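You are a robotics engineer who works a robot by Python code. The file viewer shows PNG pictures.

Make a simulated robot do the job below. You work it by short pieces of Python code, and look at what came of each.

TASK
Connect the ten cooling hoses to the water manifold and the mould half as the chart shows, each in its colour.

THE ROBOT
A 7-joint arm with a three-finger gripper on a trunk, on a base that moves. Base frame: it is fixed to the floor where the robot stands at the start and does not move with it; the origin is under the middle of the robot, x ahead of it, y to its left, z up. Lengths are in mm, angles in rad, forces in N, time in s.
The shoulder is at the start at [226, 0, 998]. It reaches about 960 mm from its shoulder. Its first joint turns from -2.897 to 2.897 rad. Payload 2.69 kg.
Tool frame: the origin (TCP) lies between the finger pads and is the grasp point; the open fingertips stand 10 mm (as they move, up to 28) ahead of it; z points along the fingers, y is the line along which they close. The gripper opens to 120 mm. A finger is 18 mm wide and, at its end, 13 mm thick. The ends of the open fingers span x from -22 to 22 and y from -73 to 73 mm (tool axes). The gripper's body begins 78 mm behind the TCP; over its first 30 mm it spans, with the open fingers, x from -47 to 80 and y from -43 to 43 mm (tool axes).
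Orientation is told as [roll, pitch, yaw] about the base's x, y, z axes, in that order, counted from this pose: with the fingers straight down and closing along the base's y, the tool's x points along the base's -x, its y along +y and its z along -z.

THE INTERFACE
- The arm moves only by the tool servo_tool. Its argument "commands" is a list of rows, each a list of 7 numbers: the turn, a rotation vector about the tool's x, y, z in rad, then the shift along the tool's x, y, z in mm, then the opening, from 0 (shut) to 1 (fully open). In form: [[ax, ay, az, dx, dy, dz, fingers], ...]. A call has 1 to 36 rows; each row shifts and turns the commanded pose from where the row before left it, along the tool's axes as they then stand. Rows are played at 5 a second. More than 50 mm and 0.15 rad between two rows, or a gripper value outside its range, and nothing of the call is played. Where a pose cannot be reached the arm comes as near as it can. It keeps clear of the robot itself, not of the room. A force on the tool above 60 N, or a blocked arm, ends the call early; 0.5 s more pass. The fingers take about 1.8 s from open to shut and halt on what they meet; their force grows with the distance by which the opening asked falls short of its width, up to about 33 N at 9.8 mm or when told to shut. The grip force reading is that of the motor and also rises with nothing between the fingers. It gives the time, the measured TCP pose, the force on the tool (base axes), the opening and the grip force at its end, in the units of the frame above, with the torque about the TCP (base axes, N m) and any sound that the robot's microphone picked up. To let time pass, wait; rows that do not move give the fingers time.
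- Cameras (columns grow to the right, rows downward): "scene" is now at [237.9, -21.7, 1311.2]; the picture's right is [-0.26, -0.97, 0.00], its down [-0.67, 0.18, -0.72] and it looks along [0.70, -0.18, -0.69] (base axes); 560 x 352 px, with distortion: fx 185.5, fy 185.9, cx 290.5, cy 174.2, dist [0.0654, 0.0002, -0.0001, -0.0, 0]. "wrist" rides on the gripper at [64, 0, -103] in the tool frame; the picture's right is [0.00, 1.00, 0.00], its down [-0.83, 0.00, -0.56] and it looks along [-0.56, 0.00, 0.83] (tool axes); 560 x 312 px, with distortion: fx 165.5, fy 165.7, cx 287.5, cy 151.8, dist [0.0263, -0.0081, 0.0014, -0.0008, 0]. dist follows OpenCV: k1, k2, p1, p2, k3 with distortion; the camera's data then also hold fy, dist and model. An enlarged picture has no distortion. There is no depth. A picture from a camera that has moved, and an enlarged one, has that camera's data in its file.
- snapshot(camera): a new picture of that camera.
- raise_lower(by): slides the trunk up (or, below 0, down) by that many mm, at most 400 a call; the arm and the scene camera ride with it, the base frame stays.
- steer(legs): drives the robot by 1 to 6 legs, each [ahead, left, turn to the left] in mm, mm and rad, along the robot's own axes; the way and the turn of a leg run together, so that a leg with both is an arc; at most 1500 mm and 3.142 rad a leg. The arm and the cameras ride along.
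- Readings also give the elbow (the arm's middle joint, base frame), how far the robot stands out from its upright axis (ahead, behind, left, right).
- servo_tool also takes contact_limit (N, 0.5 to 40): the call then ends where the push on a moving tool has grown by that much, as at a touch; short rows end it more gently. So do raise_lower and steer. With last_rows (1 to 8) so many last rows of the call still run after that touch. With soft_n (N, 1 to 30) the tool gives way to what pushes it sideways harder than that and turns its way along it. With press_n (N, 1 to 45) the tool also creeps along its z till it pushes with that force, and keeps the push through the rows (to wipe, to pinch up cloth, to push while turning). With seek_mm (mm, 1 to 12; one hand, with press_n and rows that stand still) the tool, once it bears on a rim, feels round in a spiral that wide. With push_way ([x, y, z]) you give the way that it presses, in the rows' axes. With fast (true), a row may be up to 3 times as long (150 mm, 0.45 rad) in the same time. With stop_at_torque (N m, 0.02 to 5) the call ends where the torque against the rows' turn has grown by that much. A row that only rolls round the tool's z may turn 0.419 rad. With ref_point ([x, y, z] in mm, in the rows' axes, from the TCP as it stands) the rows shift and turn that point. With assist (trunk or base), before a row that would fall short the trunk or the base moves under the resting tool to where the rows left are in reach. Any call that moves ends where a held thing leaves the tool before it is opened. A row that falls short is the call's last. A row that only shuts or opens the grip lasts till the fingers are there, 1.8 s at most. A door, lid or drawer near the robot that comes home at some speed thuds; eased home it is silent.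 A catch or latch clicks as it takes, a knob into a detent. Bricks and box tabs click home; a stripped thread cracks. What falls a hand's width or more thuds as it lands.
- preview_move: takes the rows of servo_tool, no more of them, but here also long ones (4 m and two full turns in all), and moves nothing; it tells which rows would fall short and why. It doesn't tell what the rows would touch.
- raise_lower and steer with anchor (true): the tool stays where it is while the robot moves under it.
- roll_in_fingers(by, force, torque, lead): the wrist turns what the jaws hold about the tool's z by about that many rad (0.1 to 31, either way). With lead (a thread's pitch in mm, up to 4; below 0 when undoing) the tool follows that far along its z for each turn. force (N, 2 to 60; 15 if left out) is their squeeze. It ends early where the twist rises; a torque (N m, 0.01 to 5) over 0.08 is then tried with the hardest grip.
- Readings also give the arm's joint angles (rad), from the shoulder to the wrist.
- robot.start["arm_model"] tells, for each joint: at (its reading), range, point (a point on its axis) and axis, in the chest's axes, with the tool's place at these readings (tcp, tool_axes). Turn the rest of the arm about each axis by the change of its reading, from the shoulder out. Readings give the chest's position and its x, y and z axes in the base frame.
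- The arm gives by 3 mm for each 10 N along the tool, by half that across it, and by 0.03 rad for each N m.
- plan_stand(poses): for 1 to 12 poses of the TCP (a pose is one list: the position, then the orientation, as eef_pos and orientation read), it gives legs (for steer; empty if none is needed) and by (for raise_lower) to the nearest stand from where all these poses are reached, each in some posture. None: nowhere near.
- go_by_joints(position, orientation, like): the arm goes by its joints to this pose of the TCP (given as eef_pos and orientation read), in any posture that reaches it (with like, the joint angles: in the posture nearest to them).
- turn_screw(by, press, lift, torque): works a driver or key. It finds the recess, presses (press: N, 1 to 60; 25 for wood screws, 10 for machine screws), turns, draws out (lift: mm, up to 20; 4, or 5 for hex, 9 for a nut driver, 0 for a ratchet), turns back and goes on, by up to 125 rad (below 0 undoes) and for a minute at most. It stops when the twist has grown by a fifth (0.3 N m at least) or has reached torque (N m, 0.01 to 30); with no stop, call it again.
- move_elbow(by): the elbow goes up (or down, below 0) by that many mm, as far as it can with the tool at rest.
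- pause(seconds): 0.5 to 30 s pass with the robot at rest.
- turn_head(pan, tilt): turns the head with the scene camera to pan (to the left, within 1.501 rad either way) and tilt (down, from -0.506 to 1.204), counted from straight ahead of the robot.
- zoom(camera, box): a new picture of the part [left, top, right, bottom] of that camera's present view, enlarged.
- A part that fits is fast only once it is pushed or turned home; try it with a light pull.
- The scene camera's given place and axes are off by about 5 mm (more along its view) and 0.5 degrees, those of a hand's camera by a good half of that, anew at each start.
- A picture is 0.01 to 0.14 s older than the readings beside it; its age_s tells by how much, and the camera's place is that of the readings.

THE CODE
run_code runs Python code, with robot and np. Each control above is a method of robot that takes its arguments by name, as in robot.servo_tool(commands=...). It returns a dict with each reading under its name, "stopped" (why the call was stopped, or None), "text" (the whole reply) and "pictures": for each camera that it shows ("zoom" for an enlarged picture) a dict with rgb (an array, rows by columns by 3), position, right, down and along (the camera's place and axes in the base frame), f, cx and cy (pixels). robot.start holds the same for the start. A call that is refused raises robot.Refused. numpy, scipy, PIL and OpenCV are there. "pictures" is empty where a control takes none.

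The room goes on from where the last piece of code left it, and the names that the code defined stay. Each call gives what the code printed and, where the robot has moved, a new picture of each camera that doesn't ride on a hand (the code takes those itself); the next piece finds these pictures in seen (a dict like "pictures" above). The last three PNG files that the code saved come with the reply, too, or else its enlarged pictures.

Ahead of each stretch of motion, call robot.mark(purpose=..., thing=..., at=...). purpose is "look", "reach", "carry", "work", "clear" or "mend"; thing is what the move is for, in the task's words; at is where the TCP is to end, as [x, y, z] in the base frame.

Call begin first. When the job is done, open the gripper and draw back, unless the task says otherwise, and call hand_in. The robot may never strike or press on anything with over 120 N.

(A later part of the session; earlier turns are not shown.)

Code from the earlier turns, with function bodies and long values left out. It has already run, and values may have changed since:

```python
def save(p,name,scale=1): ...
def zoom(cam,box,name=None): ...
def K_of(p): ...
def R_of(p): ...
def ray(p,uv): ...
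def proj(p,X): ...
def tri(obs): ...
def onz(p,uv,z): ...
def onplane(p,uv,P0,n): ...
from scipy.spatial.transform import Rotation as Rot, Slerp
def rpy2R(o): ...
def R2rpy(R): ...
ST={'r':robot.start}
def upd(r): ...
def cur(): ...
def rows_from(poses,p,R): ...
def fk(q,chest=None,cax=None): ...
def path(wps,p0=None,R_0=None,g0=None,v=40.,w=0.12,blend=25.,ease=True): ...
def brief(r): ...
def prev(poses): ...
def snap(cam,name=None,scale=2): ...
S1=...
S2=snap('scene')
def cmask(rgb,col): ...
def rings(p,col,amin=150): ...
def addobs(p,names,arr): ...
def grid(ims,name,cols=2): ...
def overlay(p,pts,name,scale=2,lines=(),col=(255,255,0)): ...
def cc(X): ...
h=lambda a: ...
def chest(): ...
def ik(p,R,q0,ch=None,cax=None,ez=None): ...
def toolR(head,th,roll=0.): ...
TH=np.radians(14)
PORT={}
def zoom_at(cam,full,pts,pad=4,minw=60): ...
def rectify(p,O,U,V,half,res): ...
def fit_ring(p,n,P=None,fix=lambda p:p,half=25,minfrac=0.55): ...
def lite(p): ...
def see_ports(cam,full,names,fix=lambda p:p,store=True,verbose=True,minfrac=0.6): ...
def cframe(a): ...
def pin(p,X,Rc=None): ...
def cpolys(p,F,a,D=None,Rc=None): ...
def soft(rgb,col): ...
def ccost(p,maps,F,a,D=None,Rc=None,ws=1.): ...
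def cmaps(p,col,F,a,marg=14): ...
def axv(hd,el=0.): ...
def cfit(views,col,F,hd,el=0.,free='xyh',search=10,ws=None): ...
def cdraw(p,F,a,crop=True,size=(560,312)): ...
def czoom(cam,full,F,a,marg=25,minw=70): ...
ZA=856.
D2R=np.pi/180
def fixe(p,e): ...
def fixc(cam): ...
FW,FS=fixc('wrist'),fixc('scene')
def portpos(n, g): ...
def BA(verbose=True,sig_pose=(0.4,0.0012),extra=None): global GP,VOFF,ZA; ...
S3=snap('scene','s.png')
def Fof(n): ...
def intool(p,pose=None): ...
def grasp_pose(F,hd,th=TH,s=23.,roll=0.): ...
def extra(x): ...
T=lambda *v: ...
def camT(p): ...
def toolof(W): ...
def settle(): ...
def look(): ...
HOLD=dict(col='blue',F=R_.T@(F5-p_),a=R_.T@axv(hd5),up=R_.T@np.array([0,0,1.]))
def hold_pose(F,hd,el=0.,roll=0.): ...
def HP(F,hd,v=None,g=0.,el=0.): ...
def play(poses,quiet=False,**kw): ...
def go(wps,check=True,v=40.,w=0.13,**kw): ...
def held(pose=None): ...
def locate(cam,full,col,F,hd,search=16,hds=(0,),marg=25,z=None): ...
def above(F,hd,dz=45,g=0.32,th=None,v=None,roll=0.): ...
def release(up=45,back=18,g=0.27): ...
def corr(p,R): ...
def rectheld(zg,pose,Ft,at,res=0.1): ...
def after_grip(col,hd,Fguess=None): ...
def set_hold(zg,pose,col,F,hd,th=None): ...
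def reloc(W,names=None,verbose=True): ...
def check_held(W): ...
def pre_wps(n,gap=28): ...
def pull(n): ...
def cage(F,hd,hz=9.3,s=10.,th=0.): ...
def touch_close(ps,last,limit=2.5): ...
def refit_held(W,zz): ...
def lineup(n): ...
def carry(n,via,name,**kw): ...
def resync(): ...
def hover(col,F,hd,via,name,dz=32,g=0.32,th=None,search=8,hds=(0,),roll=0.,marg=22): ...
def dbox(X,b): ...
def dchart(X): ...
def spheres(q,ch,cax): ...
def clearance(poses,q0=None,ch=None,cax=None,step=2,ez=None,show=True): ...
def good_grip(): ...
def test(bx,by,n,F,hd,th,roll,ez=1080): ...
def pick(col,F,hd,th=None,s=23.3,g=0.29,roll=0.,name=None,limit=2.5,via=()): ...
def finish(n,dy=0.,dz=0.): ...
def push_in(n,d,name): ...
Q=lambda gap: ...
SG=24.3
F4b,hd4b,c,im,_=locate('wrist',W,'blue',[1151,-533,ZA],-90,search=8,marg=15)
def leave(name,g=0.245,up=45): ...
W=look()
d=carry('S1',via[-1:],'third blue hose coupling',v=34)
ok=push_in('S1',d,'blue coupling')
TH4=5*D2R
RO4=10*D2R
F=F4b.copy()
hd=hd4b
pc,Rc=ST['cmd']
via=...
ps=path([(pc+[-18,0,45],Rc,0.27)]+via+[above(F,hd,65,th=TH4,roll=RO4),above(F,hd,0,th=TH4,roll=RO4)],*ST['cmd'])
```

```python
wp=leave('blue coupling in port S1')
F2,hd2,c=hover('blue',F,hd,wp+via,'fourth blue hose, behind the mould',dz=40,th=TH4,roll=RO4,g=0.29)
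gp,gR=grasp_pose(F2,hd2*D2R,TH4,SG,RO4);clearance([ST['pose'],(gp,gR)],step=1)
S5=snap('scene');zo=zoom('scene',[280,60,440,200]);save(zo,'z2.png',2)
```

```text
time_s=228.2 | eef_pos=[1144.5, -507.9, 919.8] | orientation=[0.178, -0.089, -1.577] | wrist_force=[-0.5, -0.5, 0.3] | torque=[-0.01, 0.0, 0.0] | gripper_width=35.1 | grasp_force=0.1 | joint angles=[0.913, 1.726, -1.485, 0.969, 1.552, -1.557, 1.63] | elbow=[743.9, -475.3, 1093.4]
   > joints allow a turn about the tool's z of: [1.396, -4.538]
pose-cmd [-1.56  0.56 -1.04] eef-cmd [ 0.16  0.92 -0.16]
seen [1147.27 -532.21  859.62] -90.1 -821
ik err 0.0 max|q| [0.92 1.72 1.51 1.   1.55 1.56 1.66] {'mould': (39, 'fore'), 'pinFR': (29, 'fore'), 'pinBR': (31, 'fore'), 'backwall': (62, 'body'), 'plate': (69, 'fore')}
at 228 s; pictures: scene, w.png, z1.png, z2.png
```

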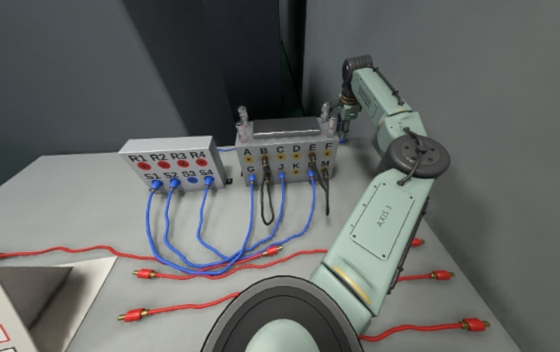

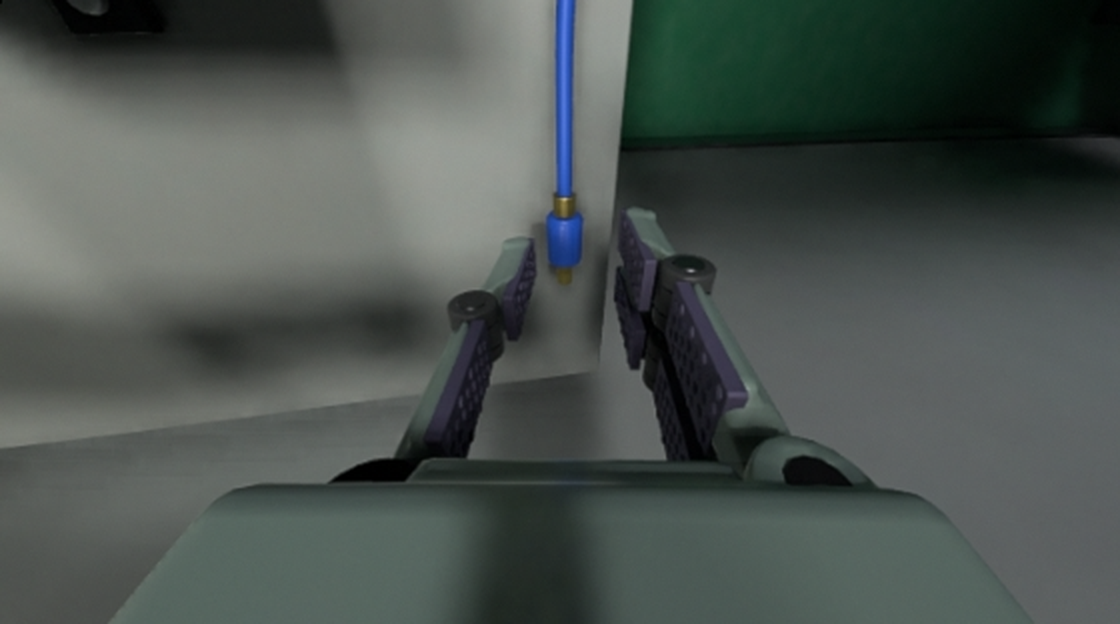

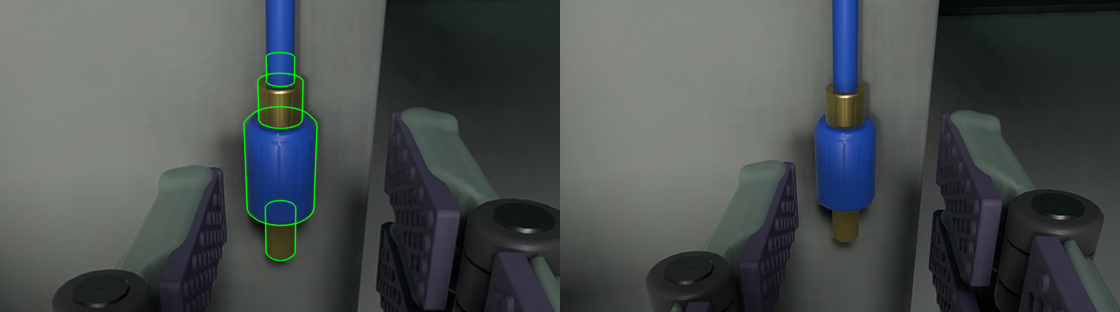

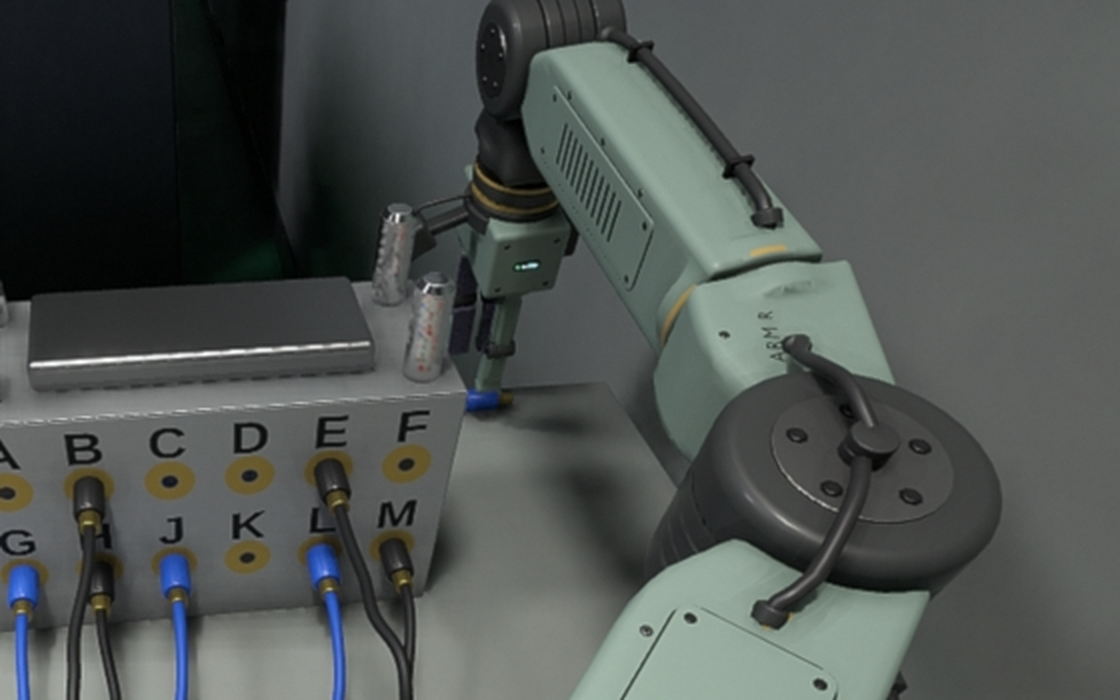

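```python
gp,gR=grasp_pose(F2+[0,0,2.5],hd2*D2R,TH4,SG,RO4);gp,gR=corr(gp,gR);g=0.27
ps=path([(gp+[-2,0,16],gR,g,9),(gp+[0,0,5],gR,g,9)],*ST['cmd'],ease=False)+[(gp+[0,0,5-1.5*k],gR,g) for k in range(1,10)]
r=touch_close(ps,[0.]);W=look();p_,R_=ST['pose'];dzz=(p_[2]-cur()[0][2])/2
zg=czoom('wrist',FW(W),F2,axv(hd2*D2R),marg=5,minw=50);zf=FW(zg)
Fa,ha,_,c=cfit([zf],'blue',[F2[0],F2[1],ZA+dzz],hd2*D2R,search=0);Fz,hz,_,c2=cfit([zf],'blue',Fa,ha,free='xyzh',search=0)
print('on table',R_.T@(Fa-p_),R_.T@axv(ha)*1000,c,'free',R_.T@(Fz-p_),c2,p_,cur()[0]);grid([cdraw(zf,Fa,axv(ha))],'z1.png')
```

```text
time_s=232.1 | eef_pos=[1145.2, -505.2, 884.1] | orientation=[0.173, -0.086, -1.585] | wrist_force=[0.3, -0.7, 0.8] | torque=[0.01, -0.03, 0.0] | gripper_width=19.4 | grasp_force=33.1 | joint angles=[0.918, 1.691, -1.531, 0.993, 1.548, -1.506, 1.658] | elbow=[744.1, -479.5, 1076.2]
   > mean force: [0.15, 0.32, 0.18]
   > joints allow a turn about the tool's z of: [1.222, -4.538]
   > a touch in row 10; it went on from row 14
on table [-24.33   0.12  25.58] [-996.13  -10.61   87.23] -782.5603110901092 free [-25.18   0.11  27.04] -810.3670913875799 [1144.94 -508.67  881.92] [1145.2 -505.2  884.1]
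at 232 s; pictures: scene, z1.png
```

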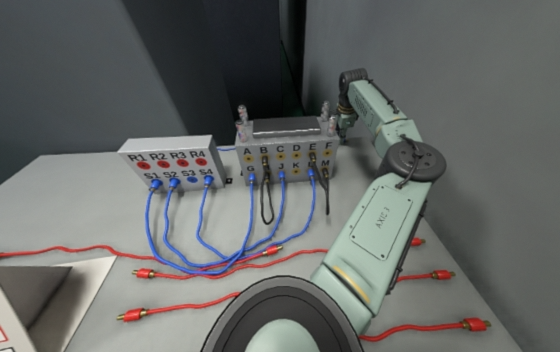

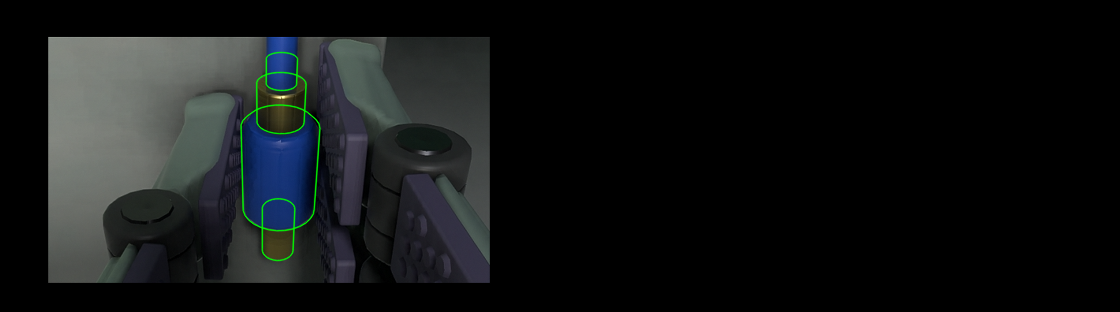

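```python
at=R_.T@axv(ha);HOLD.update(col='blue',F=np.array([-24.1,0.12,25.1]),a=at,up=np.array([-at[2],0,at[0]]),zg=zg,zpose=ST['pose'])
def HPr(F,hd,el=0.,roll=0.,v=None):
    p,R=hold_pose(F,hd*D2R,el*D2R,roll*D2R);return (p,R,0.) if v is None else (p,R,0.,v)
t=HPr(Fa,ha/D2R,0,10);print(t[0]-p_,Rot.from_matrix(t[1]@R_.T).as_rotvec())
up=[HPr(Fa+[-5,-4,30],ha/D2R,0,10,20),HPr([1118,-585,1000],-82,10,8),HPr([1106,-592,1250],-55,54,0),HPr([1098,-590,1535],-35,88,0)]
ps=path(up,*ST['cmd'],v=30);clearance(ps);t=prev(ps)
robot.mark(purpose='carry',thing='fourth blue hose coupling to mould port C',at=list(map(float,HP(PORT['C']-[28,0,0],0)[0])))
r=go(up,v=30)
W=look();S5=snap('scene','s.png')
```

```text
[-0.01 -0.27 -0.47] [-0. -0. -0.]
ik err 0.0 max|q| [1.26 2.16 1.53 1.35 1.57 1.63 1.66] {'mould': (35, 'cam'), 'pinFR': (30, 'fore'), 'pinBR': (35, 'fore'), 'backwall': (62, 'body')}
every row is in reach
time_s=237.3 | eef_pos=[1080.1, -575.6, 1508.9] | orientation=[-2.889, -1.519, 2.274] | wrist_force=[-0.2, -0.2, -0.5] | torque=[0.0, 0.02, 0.03] | gripper_width=19.4 | grasp_force=32.8 | joint angles=[1.037, 1.988, -0.686, 1.129, 0.597, -1.189, 0.529] | elbow=[680.8, -478.7, 1200.9]
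   > joints allow a turn about the tool's z of: [3.665, -1.222]
at 238 s; pictures: scene, s.png
```

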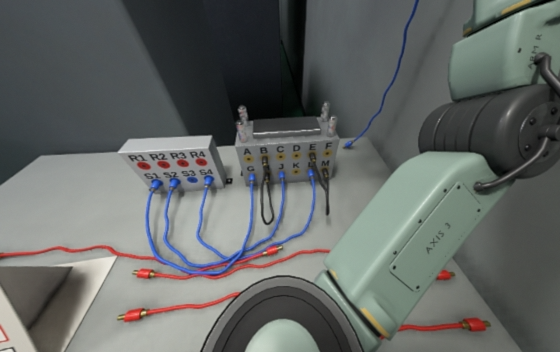

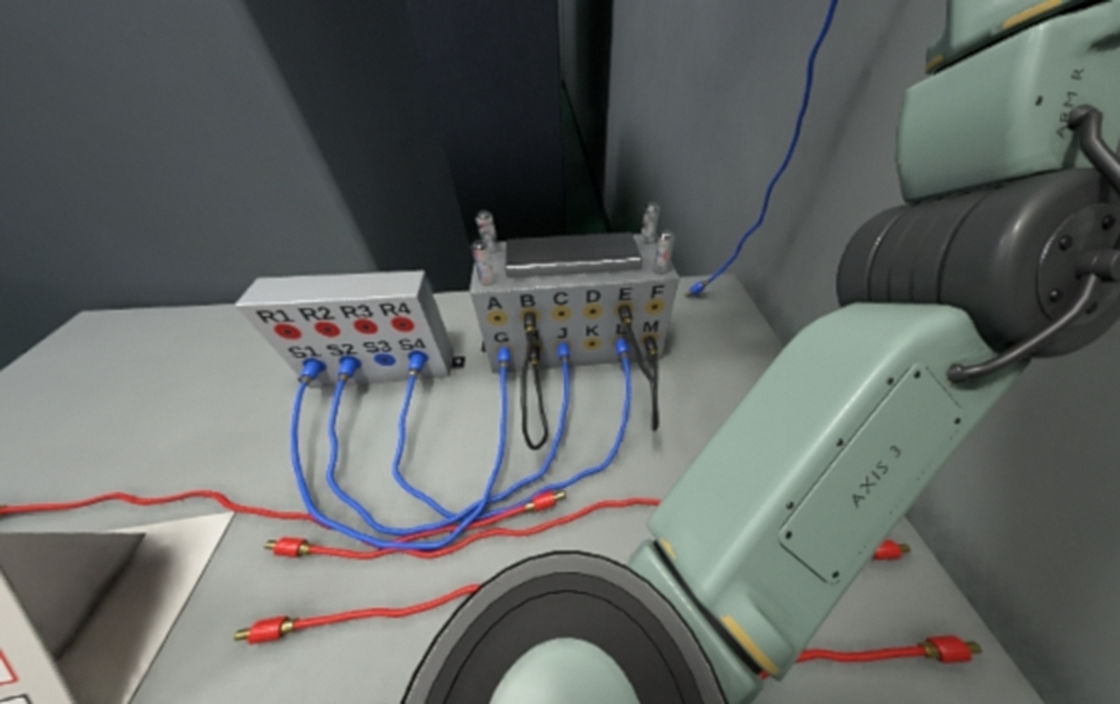

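```python
via=[HP([905,-580,1540],-22,el=88),HP([870,-500,1390],-5,el=62),HP([825,-360,1200],8,el=30),HP([830,-252,1060],3,el=6)]
ps=path(via+pre_wps('C'),*ST['cmd'],v=32);clearance(ps+[HP(PORT['C'],0)])
d=carry('C',via,'fourth blue hose coupling',v=32)
S5=snap('scene','z2.png')
```

```text
ik err 0.0 max|q| [1.46 1.98 1.12 2.22 2.11 2.01 1.07] {'mould': (51, 'body'), 'pinFL': (52, 'body'), 'wall': (54, 'elbow'), 'plate': (35, 'body')}
time_s=243.9 | eef_pos=[883.1, -242.8, 999.0] | orientation=[0.002, -0.087, 0.014] | wrist_force=[-0.3, 0.1, 0.1] | torque=[0.0, 0.01, 0.02] | gripper_width=19.4 | grasp_force=33.1 | joint angles=[1.229, 1.909, -1.168, 2.112, 2.004, -1.669, 0.97] | elbow=[642.4, -521.2, 1164.2]
   > joints allow a turn about the tool's z of: [0.873, -4.014]
reloc ['G', 'K', 'L', 'M', 'A', 'C', 'E', 'F'] shift [ 0.05 -0.18  0.96] rot [-1.48 -0.32 -0.74] cost 1.7
C tip to port [13.08  1.4   0.76] axis [999.99   1.35  -3.14] pose-cmd [-1.01 -1.46 -0.63]
in-hand change: along 0.3 side 0.2 yaw -0.2 deg, tip side 0.1 -619
at 244 s; pictures: scene, w.png, z1.png, z2.png
```

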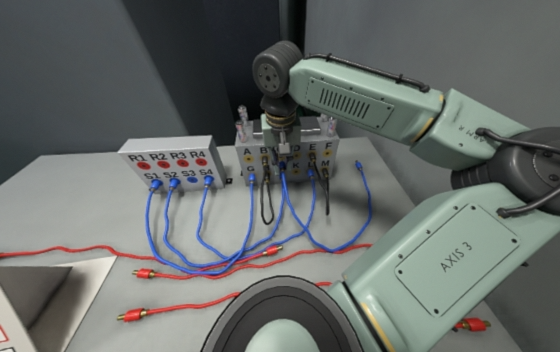

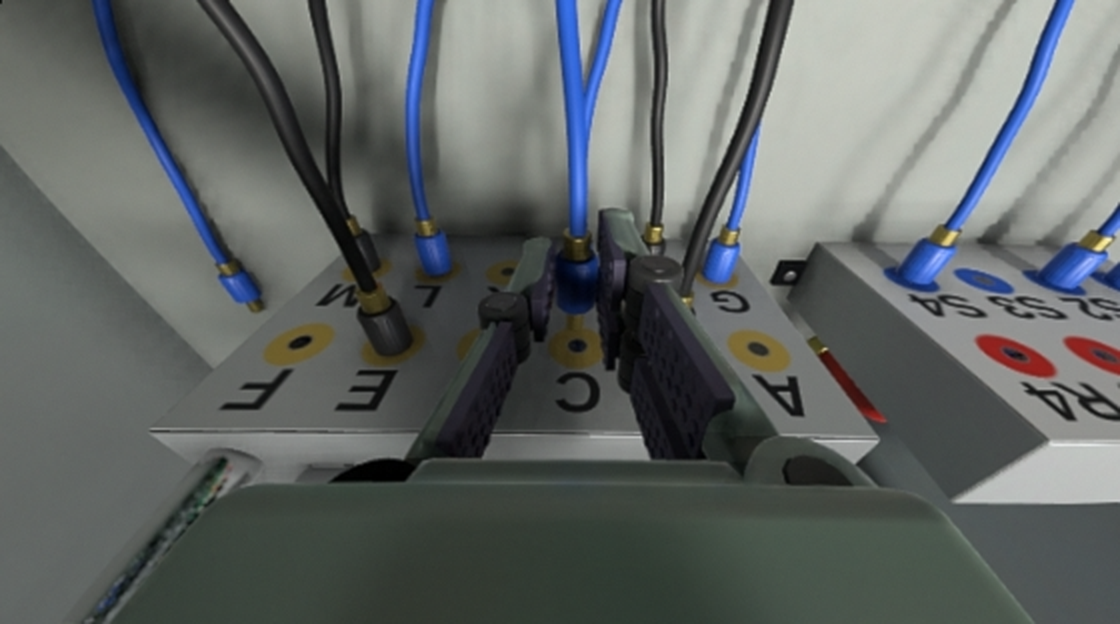

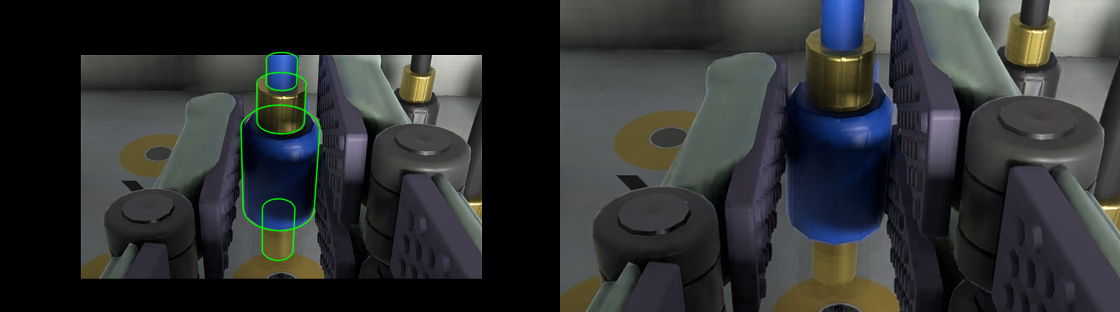

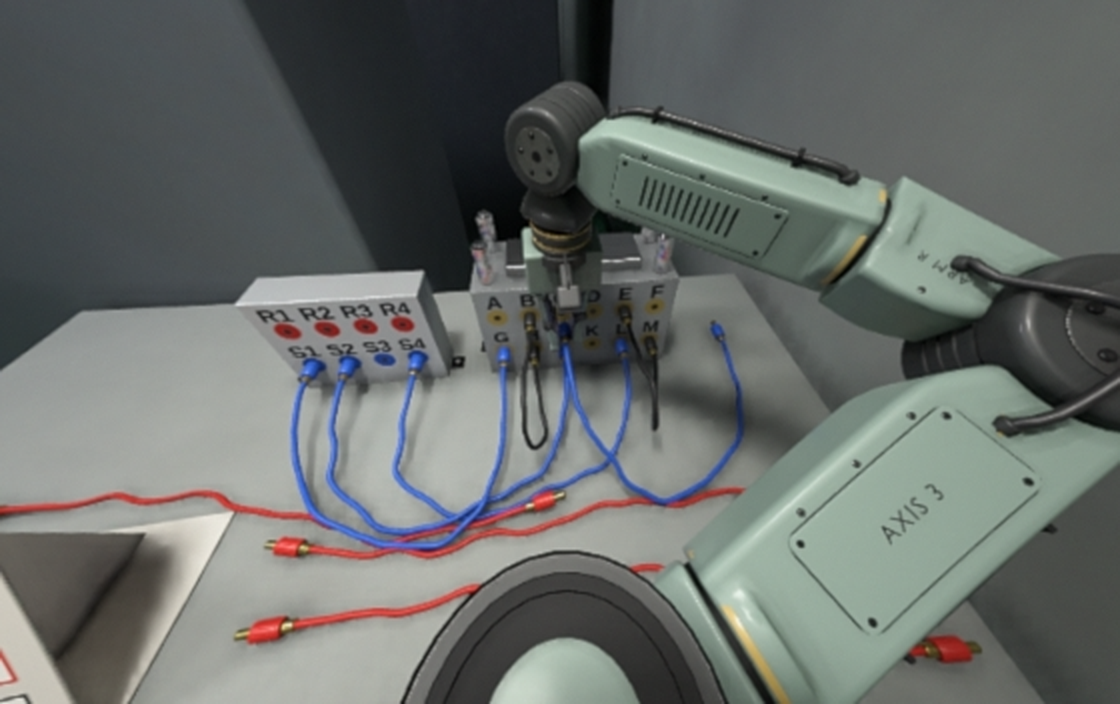

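```python
ok=push_in('C',d,'blue coupling');print(ok)
S5=snap('scene');g=onz(FS(S5),(358,164),ZA);F,hd,c,im,_=locate('scene',S5,'blue',g+[12,0,0],-5,hds=(-12,0,12),search=12);print(g,F,hd,c);grid([im],'z2.png')
```

```text
time_s=247.2 | eef_pos=[913.0, -241.4, 998.8] | orientation=[0.002, -0.069, 0.016] | wrist_force=[-19.0, 0.6, -0.5] | torque=[0.02, 0.34, 0.07] | gripper_width=19.4 | grasp_force=32.8 | joint angles=[1.152, 1.908, -1.218, 2.005, 1.974, -1.684, 0.927] | elbow=[668.5, -509.8, 1161.6]
   > joints allow a turn about the tool's z of: [1.222, -4.014]
   > heard: snap
pull force [9.45, 1.84, -3.6] gap [-0.71 -0.31  0.96] []
True
[ 996.37 -534.69  860.06] [ 998.99 -534.3   860.06] -1.7783743178736053 -672.7534708750278
at 248 s; pictures: scene, z2.png
```

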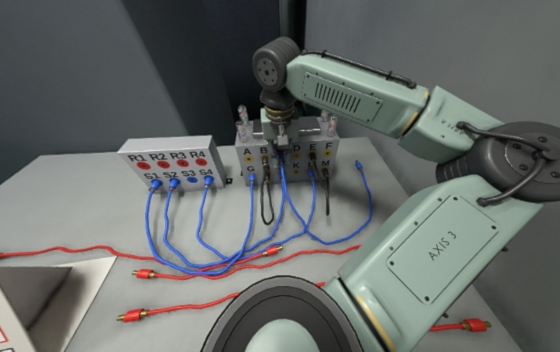

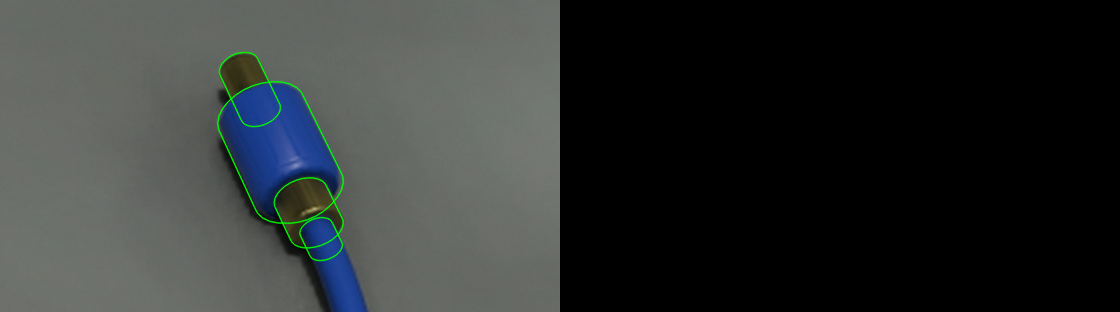

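```python
wp=leave('blue coupling in port C')
via=[([870,-400,1050],toolR(0,10*D2R),0.3),([900,-520,1010],toolR(0,TH),0.32)]
clearance(path(wp+via+[above(F,hd,57),above(F,hd,0)],*ST['cmd']))
F2,hd2,c=hover('blue',F,hd,wp+via,'fourth blue hose, other coupling')
```

```text
ik err 0.0 max|q| [1.6  1.93 1.34 2.03 2.04 1.8  0.95] {'mould': (58, 'body'), 'pinFL': (52, 'body'), 'pinFR': (61, 'body'), 'wall': (46, 'elbow'), 'plate': (43, 'body')}
time_s=252.1 | eef_pos=[971.4, -533.2, 914.0] | orientation=[0.004, -0.243, -0.028] | wrist_force=[0.9, -1.1, 0.0] | torque=[0.0, 0.01, -0.02] | gripper_width=37.5 | grasp_force=0.1 | joint angles=[1.487, 1.634, -1.337, 1.682, 1.606, -1.559, 0.234] | elbow=[562.9, -572.7, 1060.3]
   > joints allow a turn about the tool's z of: [2.793, -3.142]
pose-cmd [ 0.   -1.19 -1.05] eef-cmd [ 1.1   0.21 -0.95]
seen [ 999.33 -534.23  860.01] -1.4 -770
at 252 s; pictures: scene, w.png, z1.png
```

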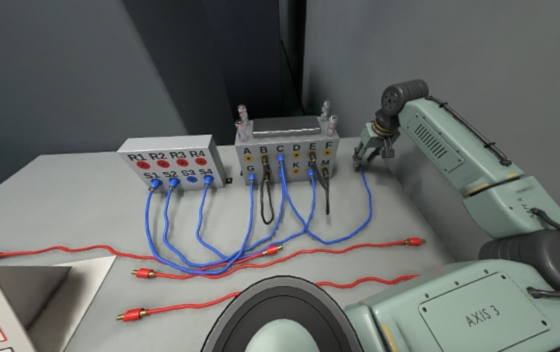

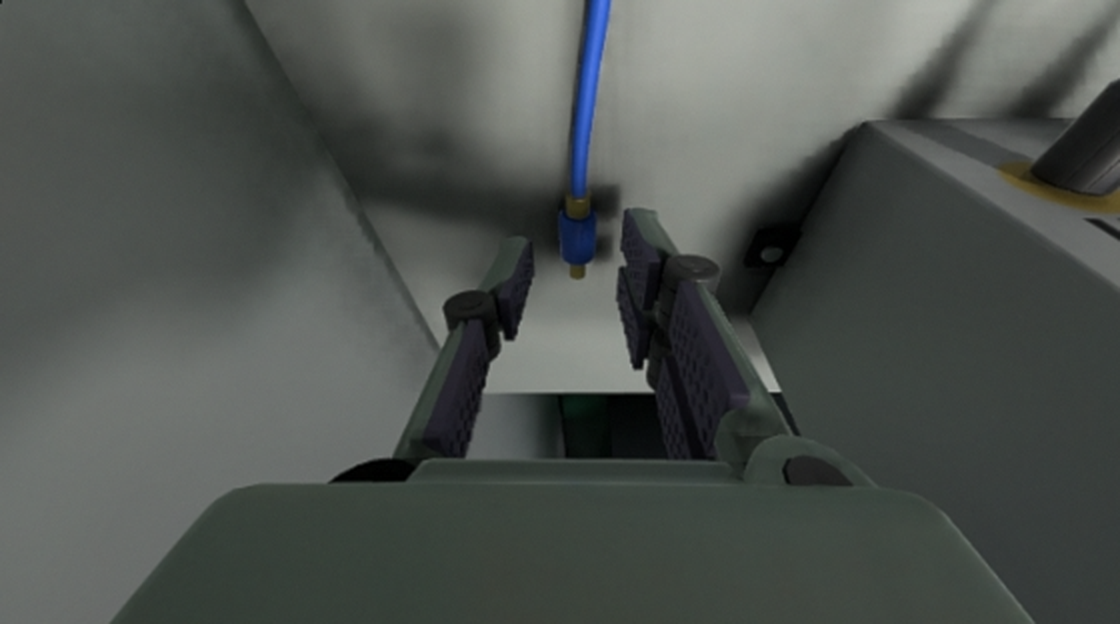

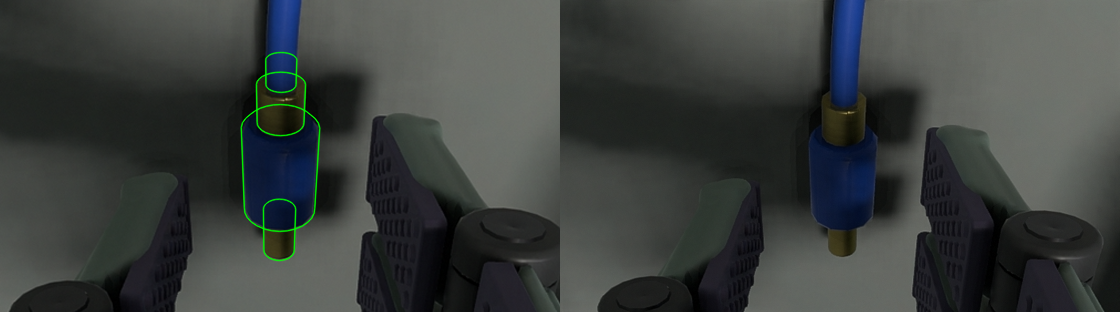

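```python
F5,hd5,im=pick('blue',F2,hd2,s=SG);grid([im],'z1.png');print(good_grip())
via=[HP(F5+[-3,0,32],hd5,20),HP([920,-520,1060],0,el=10),HP([865,-380,1210],0,el=22),HP([850,-130,1230],0,el=22),HP([850,30,1080],0,el=6),HP([865,40,965],0)]
ps=path(via+pre_wps('S3')+[HP(PORT['S3'],0)],*ST['cmd'],v=36);q=clearance(ps)
if good_grip():
    robot.mark(purpose='carry',thing='fourth blue hose coupling to manifold port S3',at=list(map(float,HP(PORT['S3']-[28,0,0],0)[0])))
    r=go(via[:-1],v=36)
    S5=snap('scene','z2.png');W=look();save(W,'w.png',2)
    clearance(path(via[-1:]+pre_wps('S3')+[HP(PORT['S3'],0)],*ST['cmd']))
```

```text
time_s=255.9 | eef_pos=[968.6, -531.9, 882.6] | orientation=[-0.001, -0.243, -0.025] | wrist_force=[0.6, 0.8, -0.7] | torque=[-0.01, 0.02, 0.03] | gripper_width=19.0 | grasp_force=32.8 | joint angles=[1.501, 1.583, -1.374, 1.716, 1.553, -1.527, 0.243] | elbow=[561.1, -575.2, 1044.2]
   > mean force: [-0.07, -0.17, 0.13]
   > joints allow a turn about the tool's z of: [2.793, -3.142]
   > a touch in row 10; it went on from row 13
held F [1000.57 -534.63  859.87] hd -1.5 cost -730 | tool F [-24.64   0.3   29.61] a [-969.88    1.32  243.59] s 25.4 zg 23.4 | free fit [-25.73   0.34  31.53] TCP z 882.6 cmd z 882.6
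True
ik err 0.0 max|q| [1.74 2.16 1.45 2.11 2.16 1.92 1.73] {'manifold': (6, 'body'), 'wall': (45, 'elbow')}
time_s=262.2 | eef_pos=[817.0, 30.1, 1097.8] | orientation=[-0.001, -0.349, -0.003] | wrist_force=[0.3, -0.8, -0.8] | torque=[0.01, -0.01, 0.0] | gripper_width=19.0 | grasp_force=32.9 | joint angles=[0.419, 2.084, -1.026, 1.997, 1.925, -1.847, 1.721] | elbow=[789.4, -315.1, 1222.9]
   > joints allow a turn about the tool's z of: [1.222, -4.712]
ik err 0.0 max|q| [0.42 2.07 1.4  2.11 1.91 1.83 1.75] {'manifold': (6, 'body'), 'mould': (68, 'elbow'), 'pinFR': (62, 'elbow')}
at 262 s; pictures: scene, z1.png, z2.png, w.png
```

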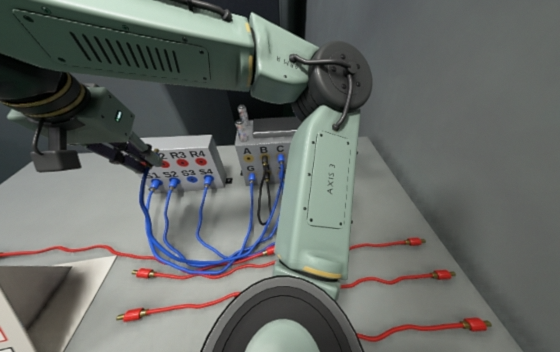

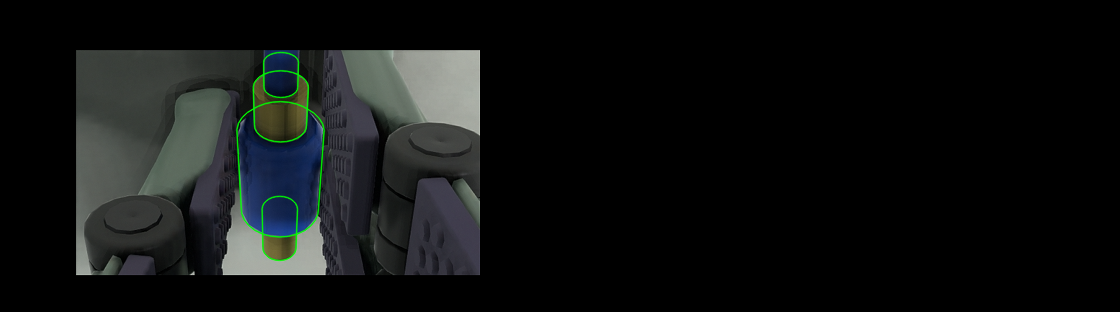

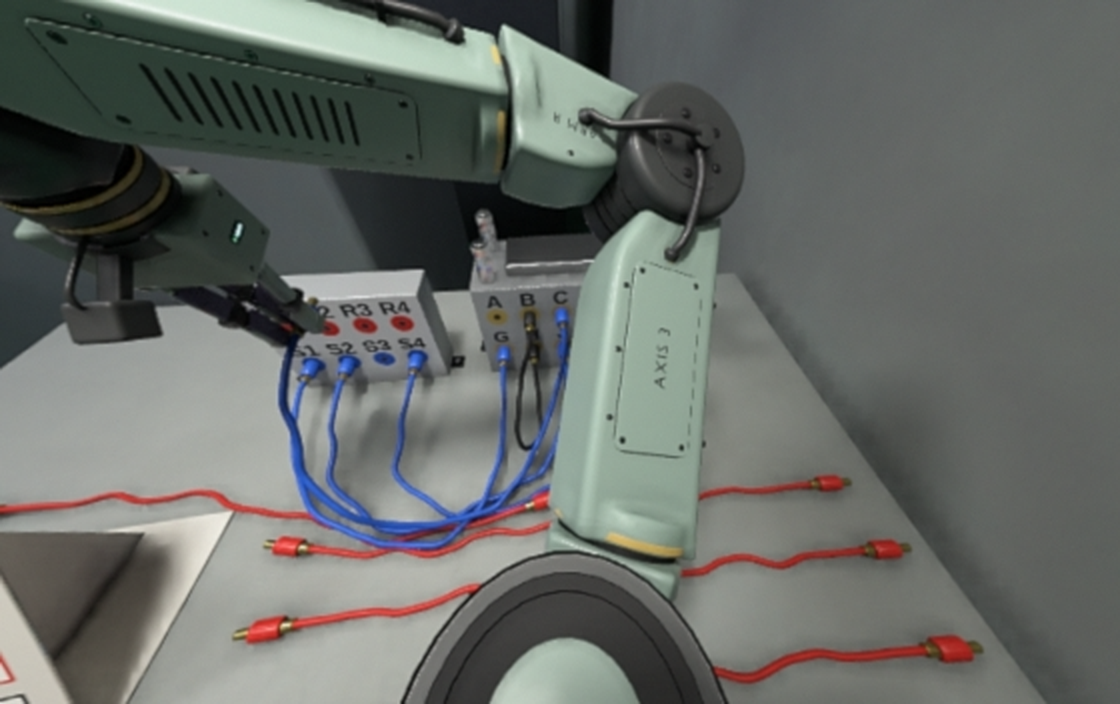

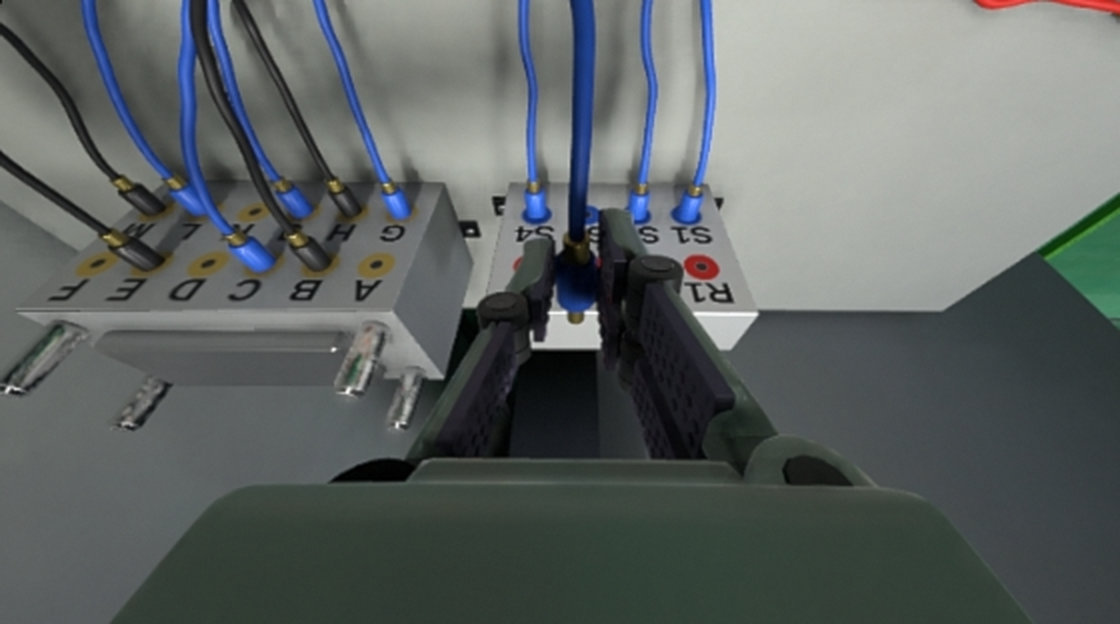

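```python
d=carry('S3',via[-1:],'fourth blue hose coupling',v=34)
```

```text
time_s=264.2 | eef_pos=[877.8, 39.7, 926.8] | orientation=[-0.005, -0.249, -0.003] | wrist_force=[0.0, 0.6, -0.6] | torque=[0.01, -0.03, -0.04] | gripper_width=18.7 | grasp_force=32.4 | joint angles=[0.401, 1.845, -1.386, 2.065, 1.651, -1.634, 1.688] | elbow=[830.1, -318.1, 1131.0]
   > joints allow a turn about the tool's z of: [1.396, -4.538]
reloc ['S1', 'S3', 'G', 'A'] shift [-1.02  1.43  0.42] rot [-0.19 -0.41  0.82] cost 1.7
S3 tip to port [11.68  1.04  2.12] axis [999.99  -2.38   2.36] pose-cmd [ 0.27 -0.81 -2.23]
in-hand change: along -0.1 side 0.2 yaw 0.3 deg, tip side 0.3 -595
at 264 s; pictures: scene, w.png, z1.png
```

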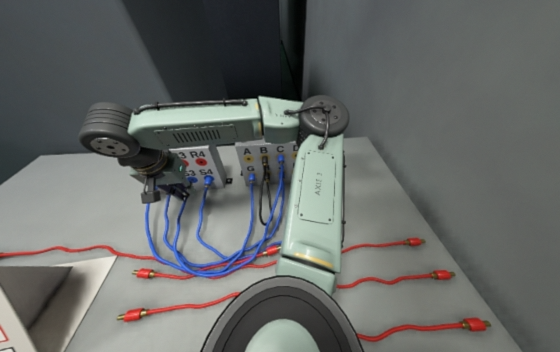

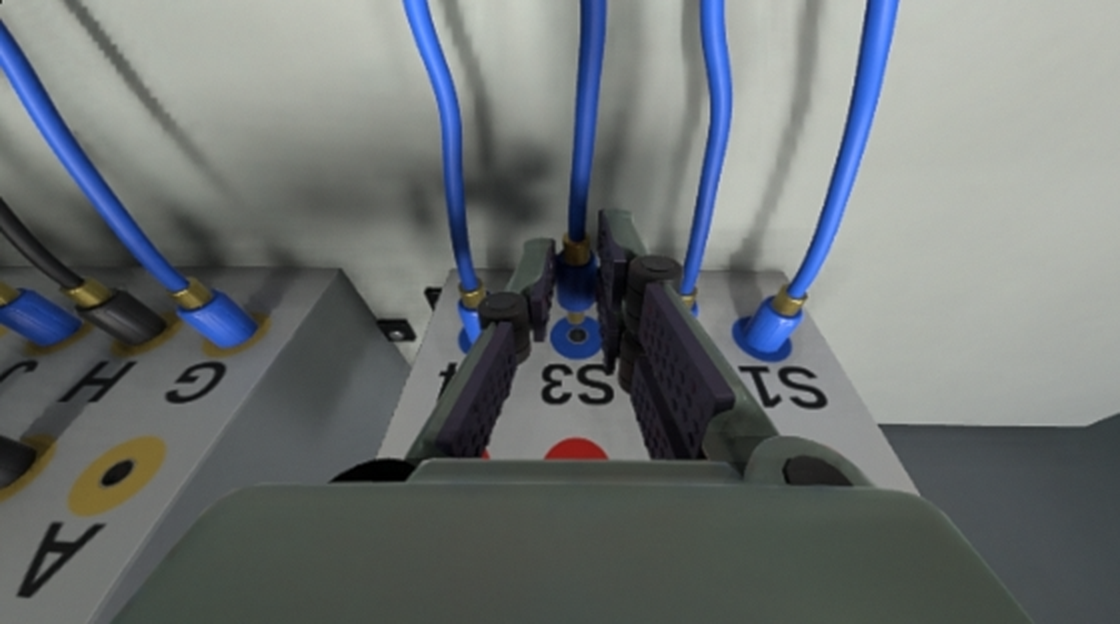

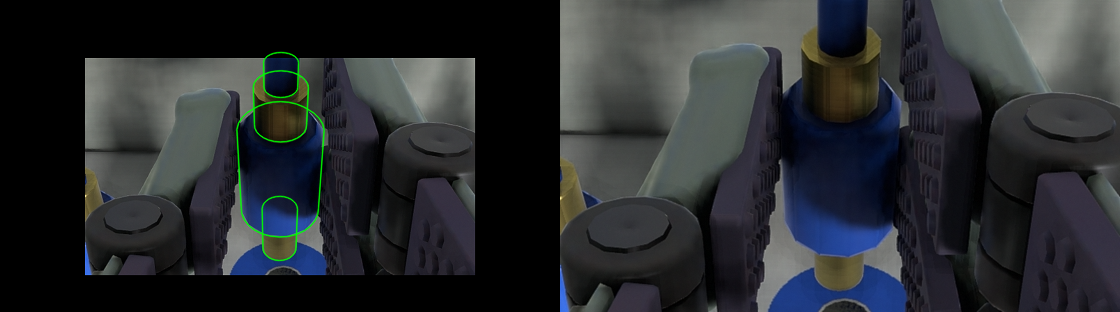

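```python
ok=push_in('S3',d,'blue coupling');print(ok)
S5=snap('scene');zo=zoom('scene',[120,190,320,320]);save(zo,'z1.png',2)
zo2=zoom('scene',[0,220,130,300]);save(zo2,'z2.png',2)
g=onz(FS(S5),(276,250),ZA);F,hd,c,im,_=locate('scene',S5,'red',[735,-210,ZA],-80,hds=(-10,0,10),search=16);print(g,F,hd,c)
```

```text
time_s=267.6 | eef_pos=[908.3, 40.9, 928.0] | orientation=[-0.009, -0.239, -0.002] | wrist_force=[-14.0, -2.1, -1.7] | torque=[-0.04, 0.29, -0.06] | gripper_width=18.7 | grasp_force=33.2 | joint angles=[0.391, 1.827, -1.401, 1.972, 1.637, -1.639, 1.599] | elbow=[831.4, -315.5, 1129.1]
   > joints allow a turn about the tool's z of: [1.396, -4.538]
   > heard: snap
pull force [8.09, 0.09, -2.9] gap [-1.62 -0.21  1.21] []
True
[ 703.94 -207.74  860.06] [ 707.15 -209.87  860.06] -76.62978391053922 -608.7389741588995
at 268 s; pictures: scene, z1.png, z2.png
```

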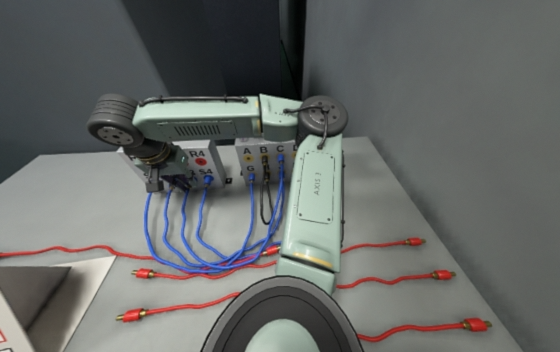

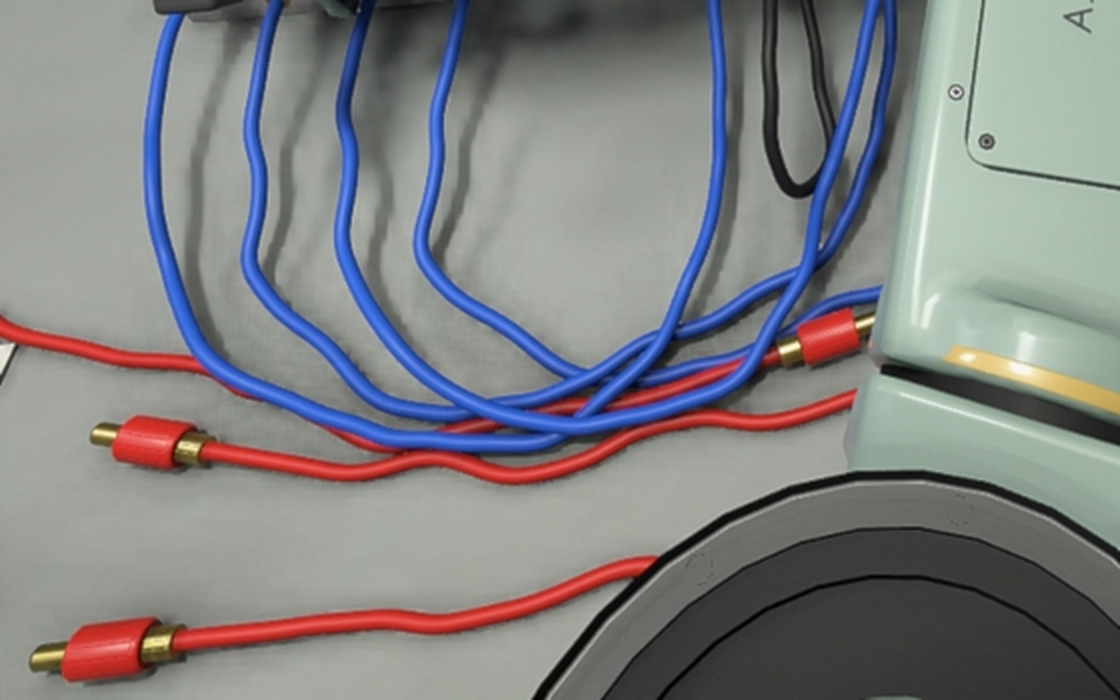

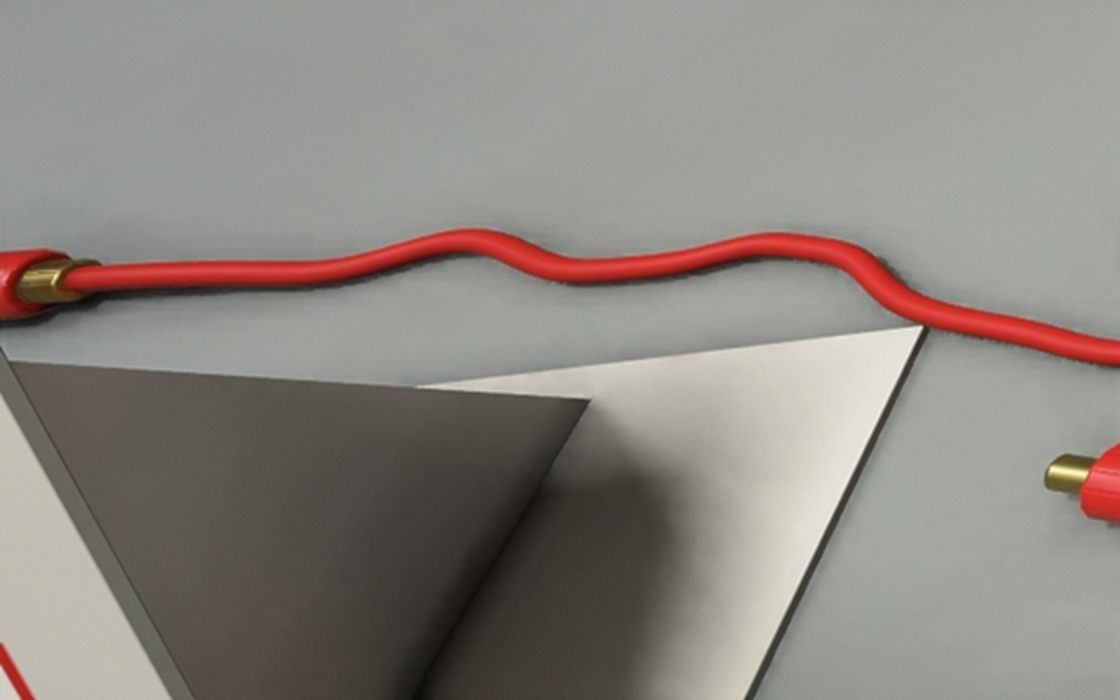

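```python
zf=FS(zo2);print([onz(zf,h(uv),ZA) for uv in[(55,280),(110,276),(200,274)]],onz(zf,h((925,326)),851),onz(zf,h((590,400)),851))
F4r=np.array([778,497,ZA])
for bx,by in[(200,0),(200,100),(240,0),(240,80),(273,0),(273,60),(273,120)]:
    for roll in(0,7): test(bx,by,'red4L',F4r,90,10,roll,ez=1120)
```

```text
[array([783.68, 436.53, 860.06]), array([783.24, 421.57, 860.06]), array([781.03, 395.91, 860.06])] [746.48 185.34 851.  ] [734.72 269.09 851.  ]
200 0 red4L roll 0 ez 1120 [ 0.    0.17 -0.98] ik err 0.0 max|q| [0.09 1.81 1.61 1.56 1.8  1.36 0.08] {'chart': (22, 'fore')}
200 0 red4L roll 7 ez 1120 [-0.12  0.17 -0.98] ik err 0.0 max|q| [0.1  1.82 1.64 1.47 1.95 1.35 0.02] {'chart': (30, 'fore')}
200 100 red4L roll 0 ez 1120 [ 0.    0.17 -0.98] ik err 0.0 max|q| [0.19 1.81 1.54 1.85 1.79 1.36 0.09] {'chart': (25, 'fore')}
200 100 red4L roll 7 ez 1120 [-0.12  0.17 -0.98] ik err 0.0 max|q| [0.19 1.81 1.57 1.77 1.93 1.35 0.  ] {'chart': (34, 'fore')}
240 0 red4L roll 0 ez 1120 [ 0.    0.17 -0.98] ik err 0.0 max|q| [0.1  1.81 1.59 1.67 1.78 1.36 0.19] {'chart': (26, 'fore')}
240 0 red4L roll 7 ez 1120 [-0.12  0.17 -0.98] ik err 0.0 max|q| [0.09 1.81 1.61 1.59 1.92 1.34 0.1 ] {'chart': (57, 'fore')}
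240 80 red4L roll 0 ez 1120 [ 0.    0.17 -0.98] ik err 0.0 max|q| [0.13 1.81 1.53 1.9  1.77 1.36 0.21] {'chart': (26, 'fore')}
240 80 red4L roll 7 ez 1120 [-0.12  0.17 -0.98] ik err 0.0 max|q| [0.14 1.81 1.56 1.83 1.91 1.34 0.12] {'chart': (45, 'upper')}
273 0 red4L roll 0 ez 1120 [ 0.    0.17 -0.98] ik err 0.0 max|q| [0.11 1.81 1.57 1.74 1.76 1.36 0.28] {'manifold': (51, 'elbow'), 'chart': (26, 'fore')}
273 0 red4L roll 7 ez 1120 [-0.12  0.17 -0.98] ik err 0.0 max|q| [0.1  1.81 1.59 1.67 1.9  1.33 0.19] {'manifold': (50, 'elbow'), 'chart': (57, 'fore')}
273 60 red4L roll 0 ez 1120 [ 0.    0.17 -0.98] ik err 0.0 max|q| [0.06 1.8  1.53 1.92 1.75 1.36 0.3 ] {'manifold': (46, 'elbow'), 'chart': (26, 'fore')}
273 60 red4L roll 7 ez 1120 [-0.12  0.17 -0.98] ik err 0.0 max|q| [0.07 1.81 1.55 1.86 1.89 1.33 0.21] {'manifold': (46, 'elbow'), 'chart': (51, 'upper')}
273 120 red4L roll 0 ez 1120 [ 0.    0.17 -0.98] ik err 0.0 max|q| [0.23 1.8  1.49 2.08 1.76 1.36 0.3 ] {'manifold': (48, 'elbow'), 'chart': (18, 'upper')}
273 120 red4L roll 7 ez 1120 [-0.12  0.17 -0.98] ik err 0.0 max|q| [0.24 1.8  1.51 2.01 1.89 1.33 0.2 ] {'manifold': (48, 'elbow'), 'chart': (20, 'upper')}
at 268 s; pictures: none, as the robot has not moved
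```

```python
print(tri([(FS(S1),h((293,223))),(FS(S3),h((304,346))),(FS(S2),(273.5,112))]))
print(onplane(FS(S1),h((293,223)),[0,185,0],[0,1,0]),onplane(FS(S3),h((304,346)),[0,185,0],[0,1,0]),onz(FS(S3),h((373,613)),851),onz(FS(S3),h((400,462)),851))
```

```text
(array([ 695.54,  178.85, 1122.11]), [1.2, 1.4, 2.6])
[ 711.19  185.   1114.48] [ 706.81  185.   1112.64] [557.39 183.05 851.  ] [745.02 185.62 851.  ]
at 268 s; pictures: none, as the robot has not moved
```

```python
def dchart(X):
    a=np.array([556,851.]);b=np.array([709,1118.]);xz=X[:,[0,2]];t=np.clip((xz-a)@(b-a)/((b-a)@(b-a)),0,1)
    return np.hypot(np.linalg.norm(xz-a-t[:,None]*(b-a),axis=1),np.maximum(np.maximum(182-X[:,1],X[:,1]-630),0))
wp=leave('blue coupling in port S3')
robot.mark(purpose='reach',thing='red hose behind the chart, left coupling',at=[787,440,883])
pc,Rc=ST['cmd']
wps=wp+[(pc+[-35,0,90],toolR(15*D2R,TH),0.28),([865,85,1040],toolR(75*D2R,TH),0.32)]
q=clearance(path(wps,*ST['cmd']))
r=go(wps)
ch,cax=chest();q=np.array(r['joint angles'])
for t in(0.33,0.66,1):
    dd=np.array([-33,217,0])*t;clearance([(cur()[0]+dd,cur()[1])],ch=ch+dd,cax=cax)
```

```text
ik err 0.0 max|q| [0.42 1.9  1.38 1.99 1.83 1.76 1.61] {'manifold': (10, 'body'), 'mould': (46, 'elbow'), 'pinFR': (60, 'elbow'), 'plate': (53, 'elbow')}
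time_s=272.3 | eef_pos=[865.9, 85.1, 1038.6] | orientation=[-0.003, -0.243, 1.309] | wrist_force=[0.0, -0.1, -0.3] | torque=[-0.03, 0.02, 0.02] | gripper_width=37.7 | grasp_force=0.1 | joint angles=[0.314, 1.758, -1.079, 1.847, 1.826, -1.752, 0.316] | elbow=[839.6, -297.8, 1112.1]
   > joints allow a turn about the tool's z of: [2.793, -3.316]
ik err 0.0 max|q| [0.32 1.76 1.08 1.85 1.83 1.75 0.32] {'mould': (55, 'elbow'), 'pinFL': (65, 'elbow'), 'plate': (64, 'elbow')}
ik err 0.0 max|q| [0.32 1.76 1.08 1.85 1.83 1.75 0.32] {'mould': (64, 'elbow'), 'pinFL': (52, 'elbow')}
ik err 0.0 max|q| [0.32 1.76 1.08 1.85 1.83 1.75 0.32] {}
at 272 s; pictures: scene
```

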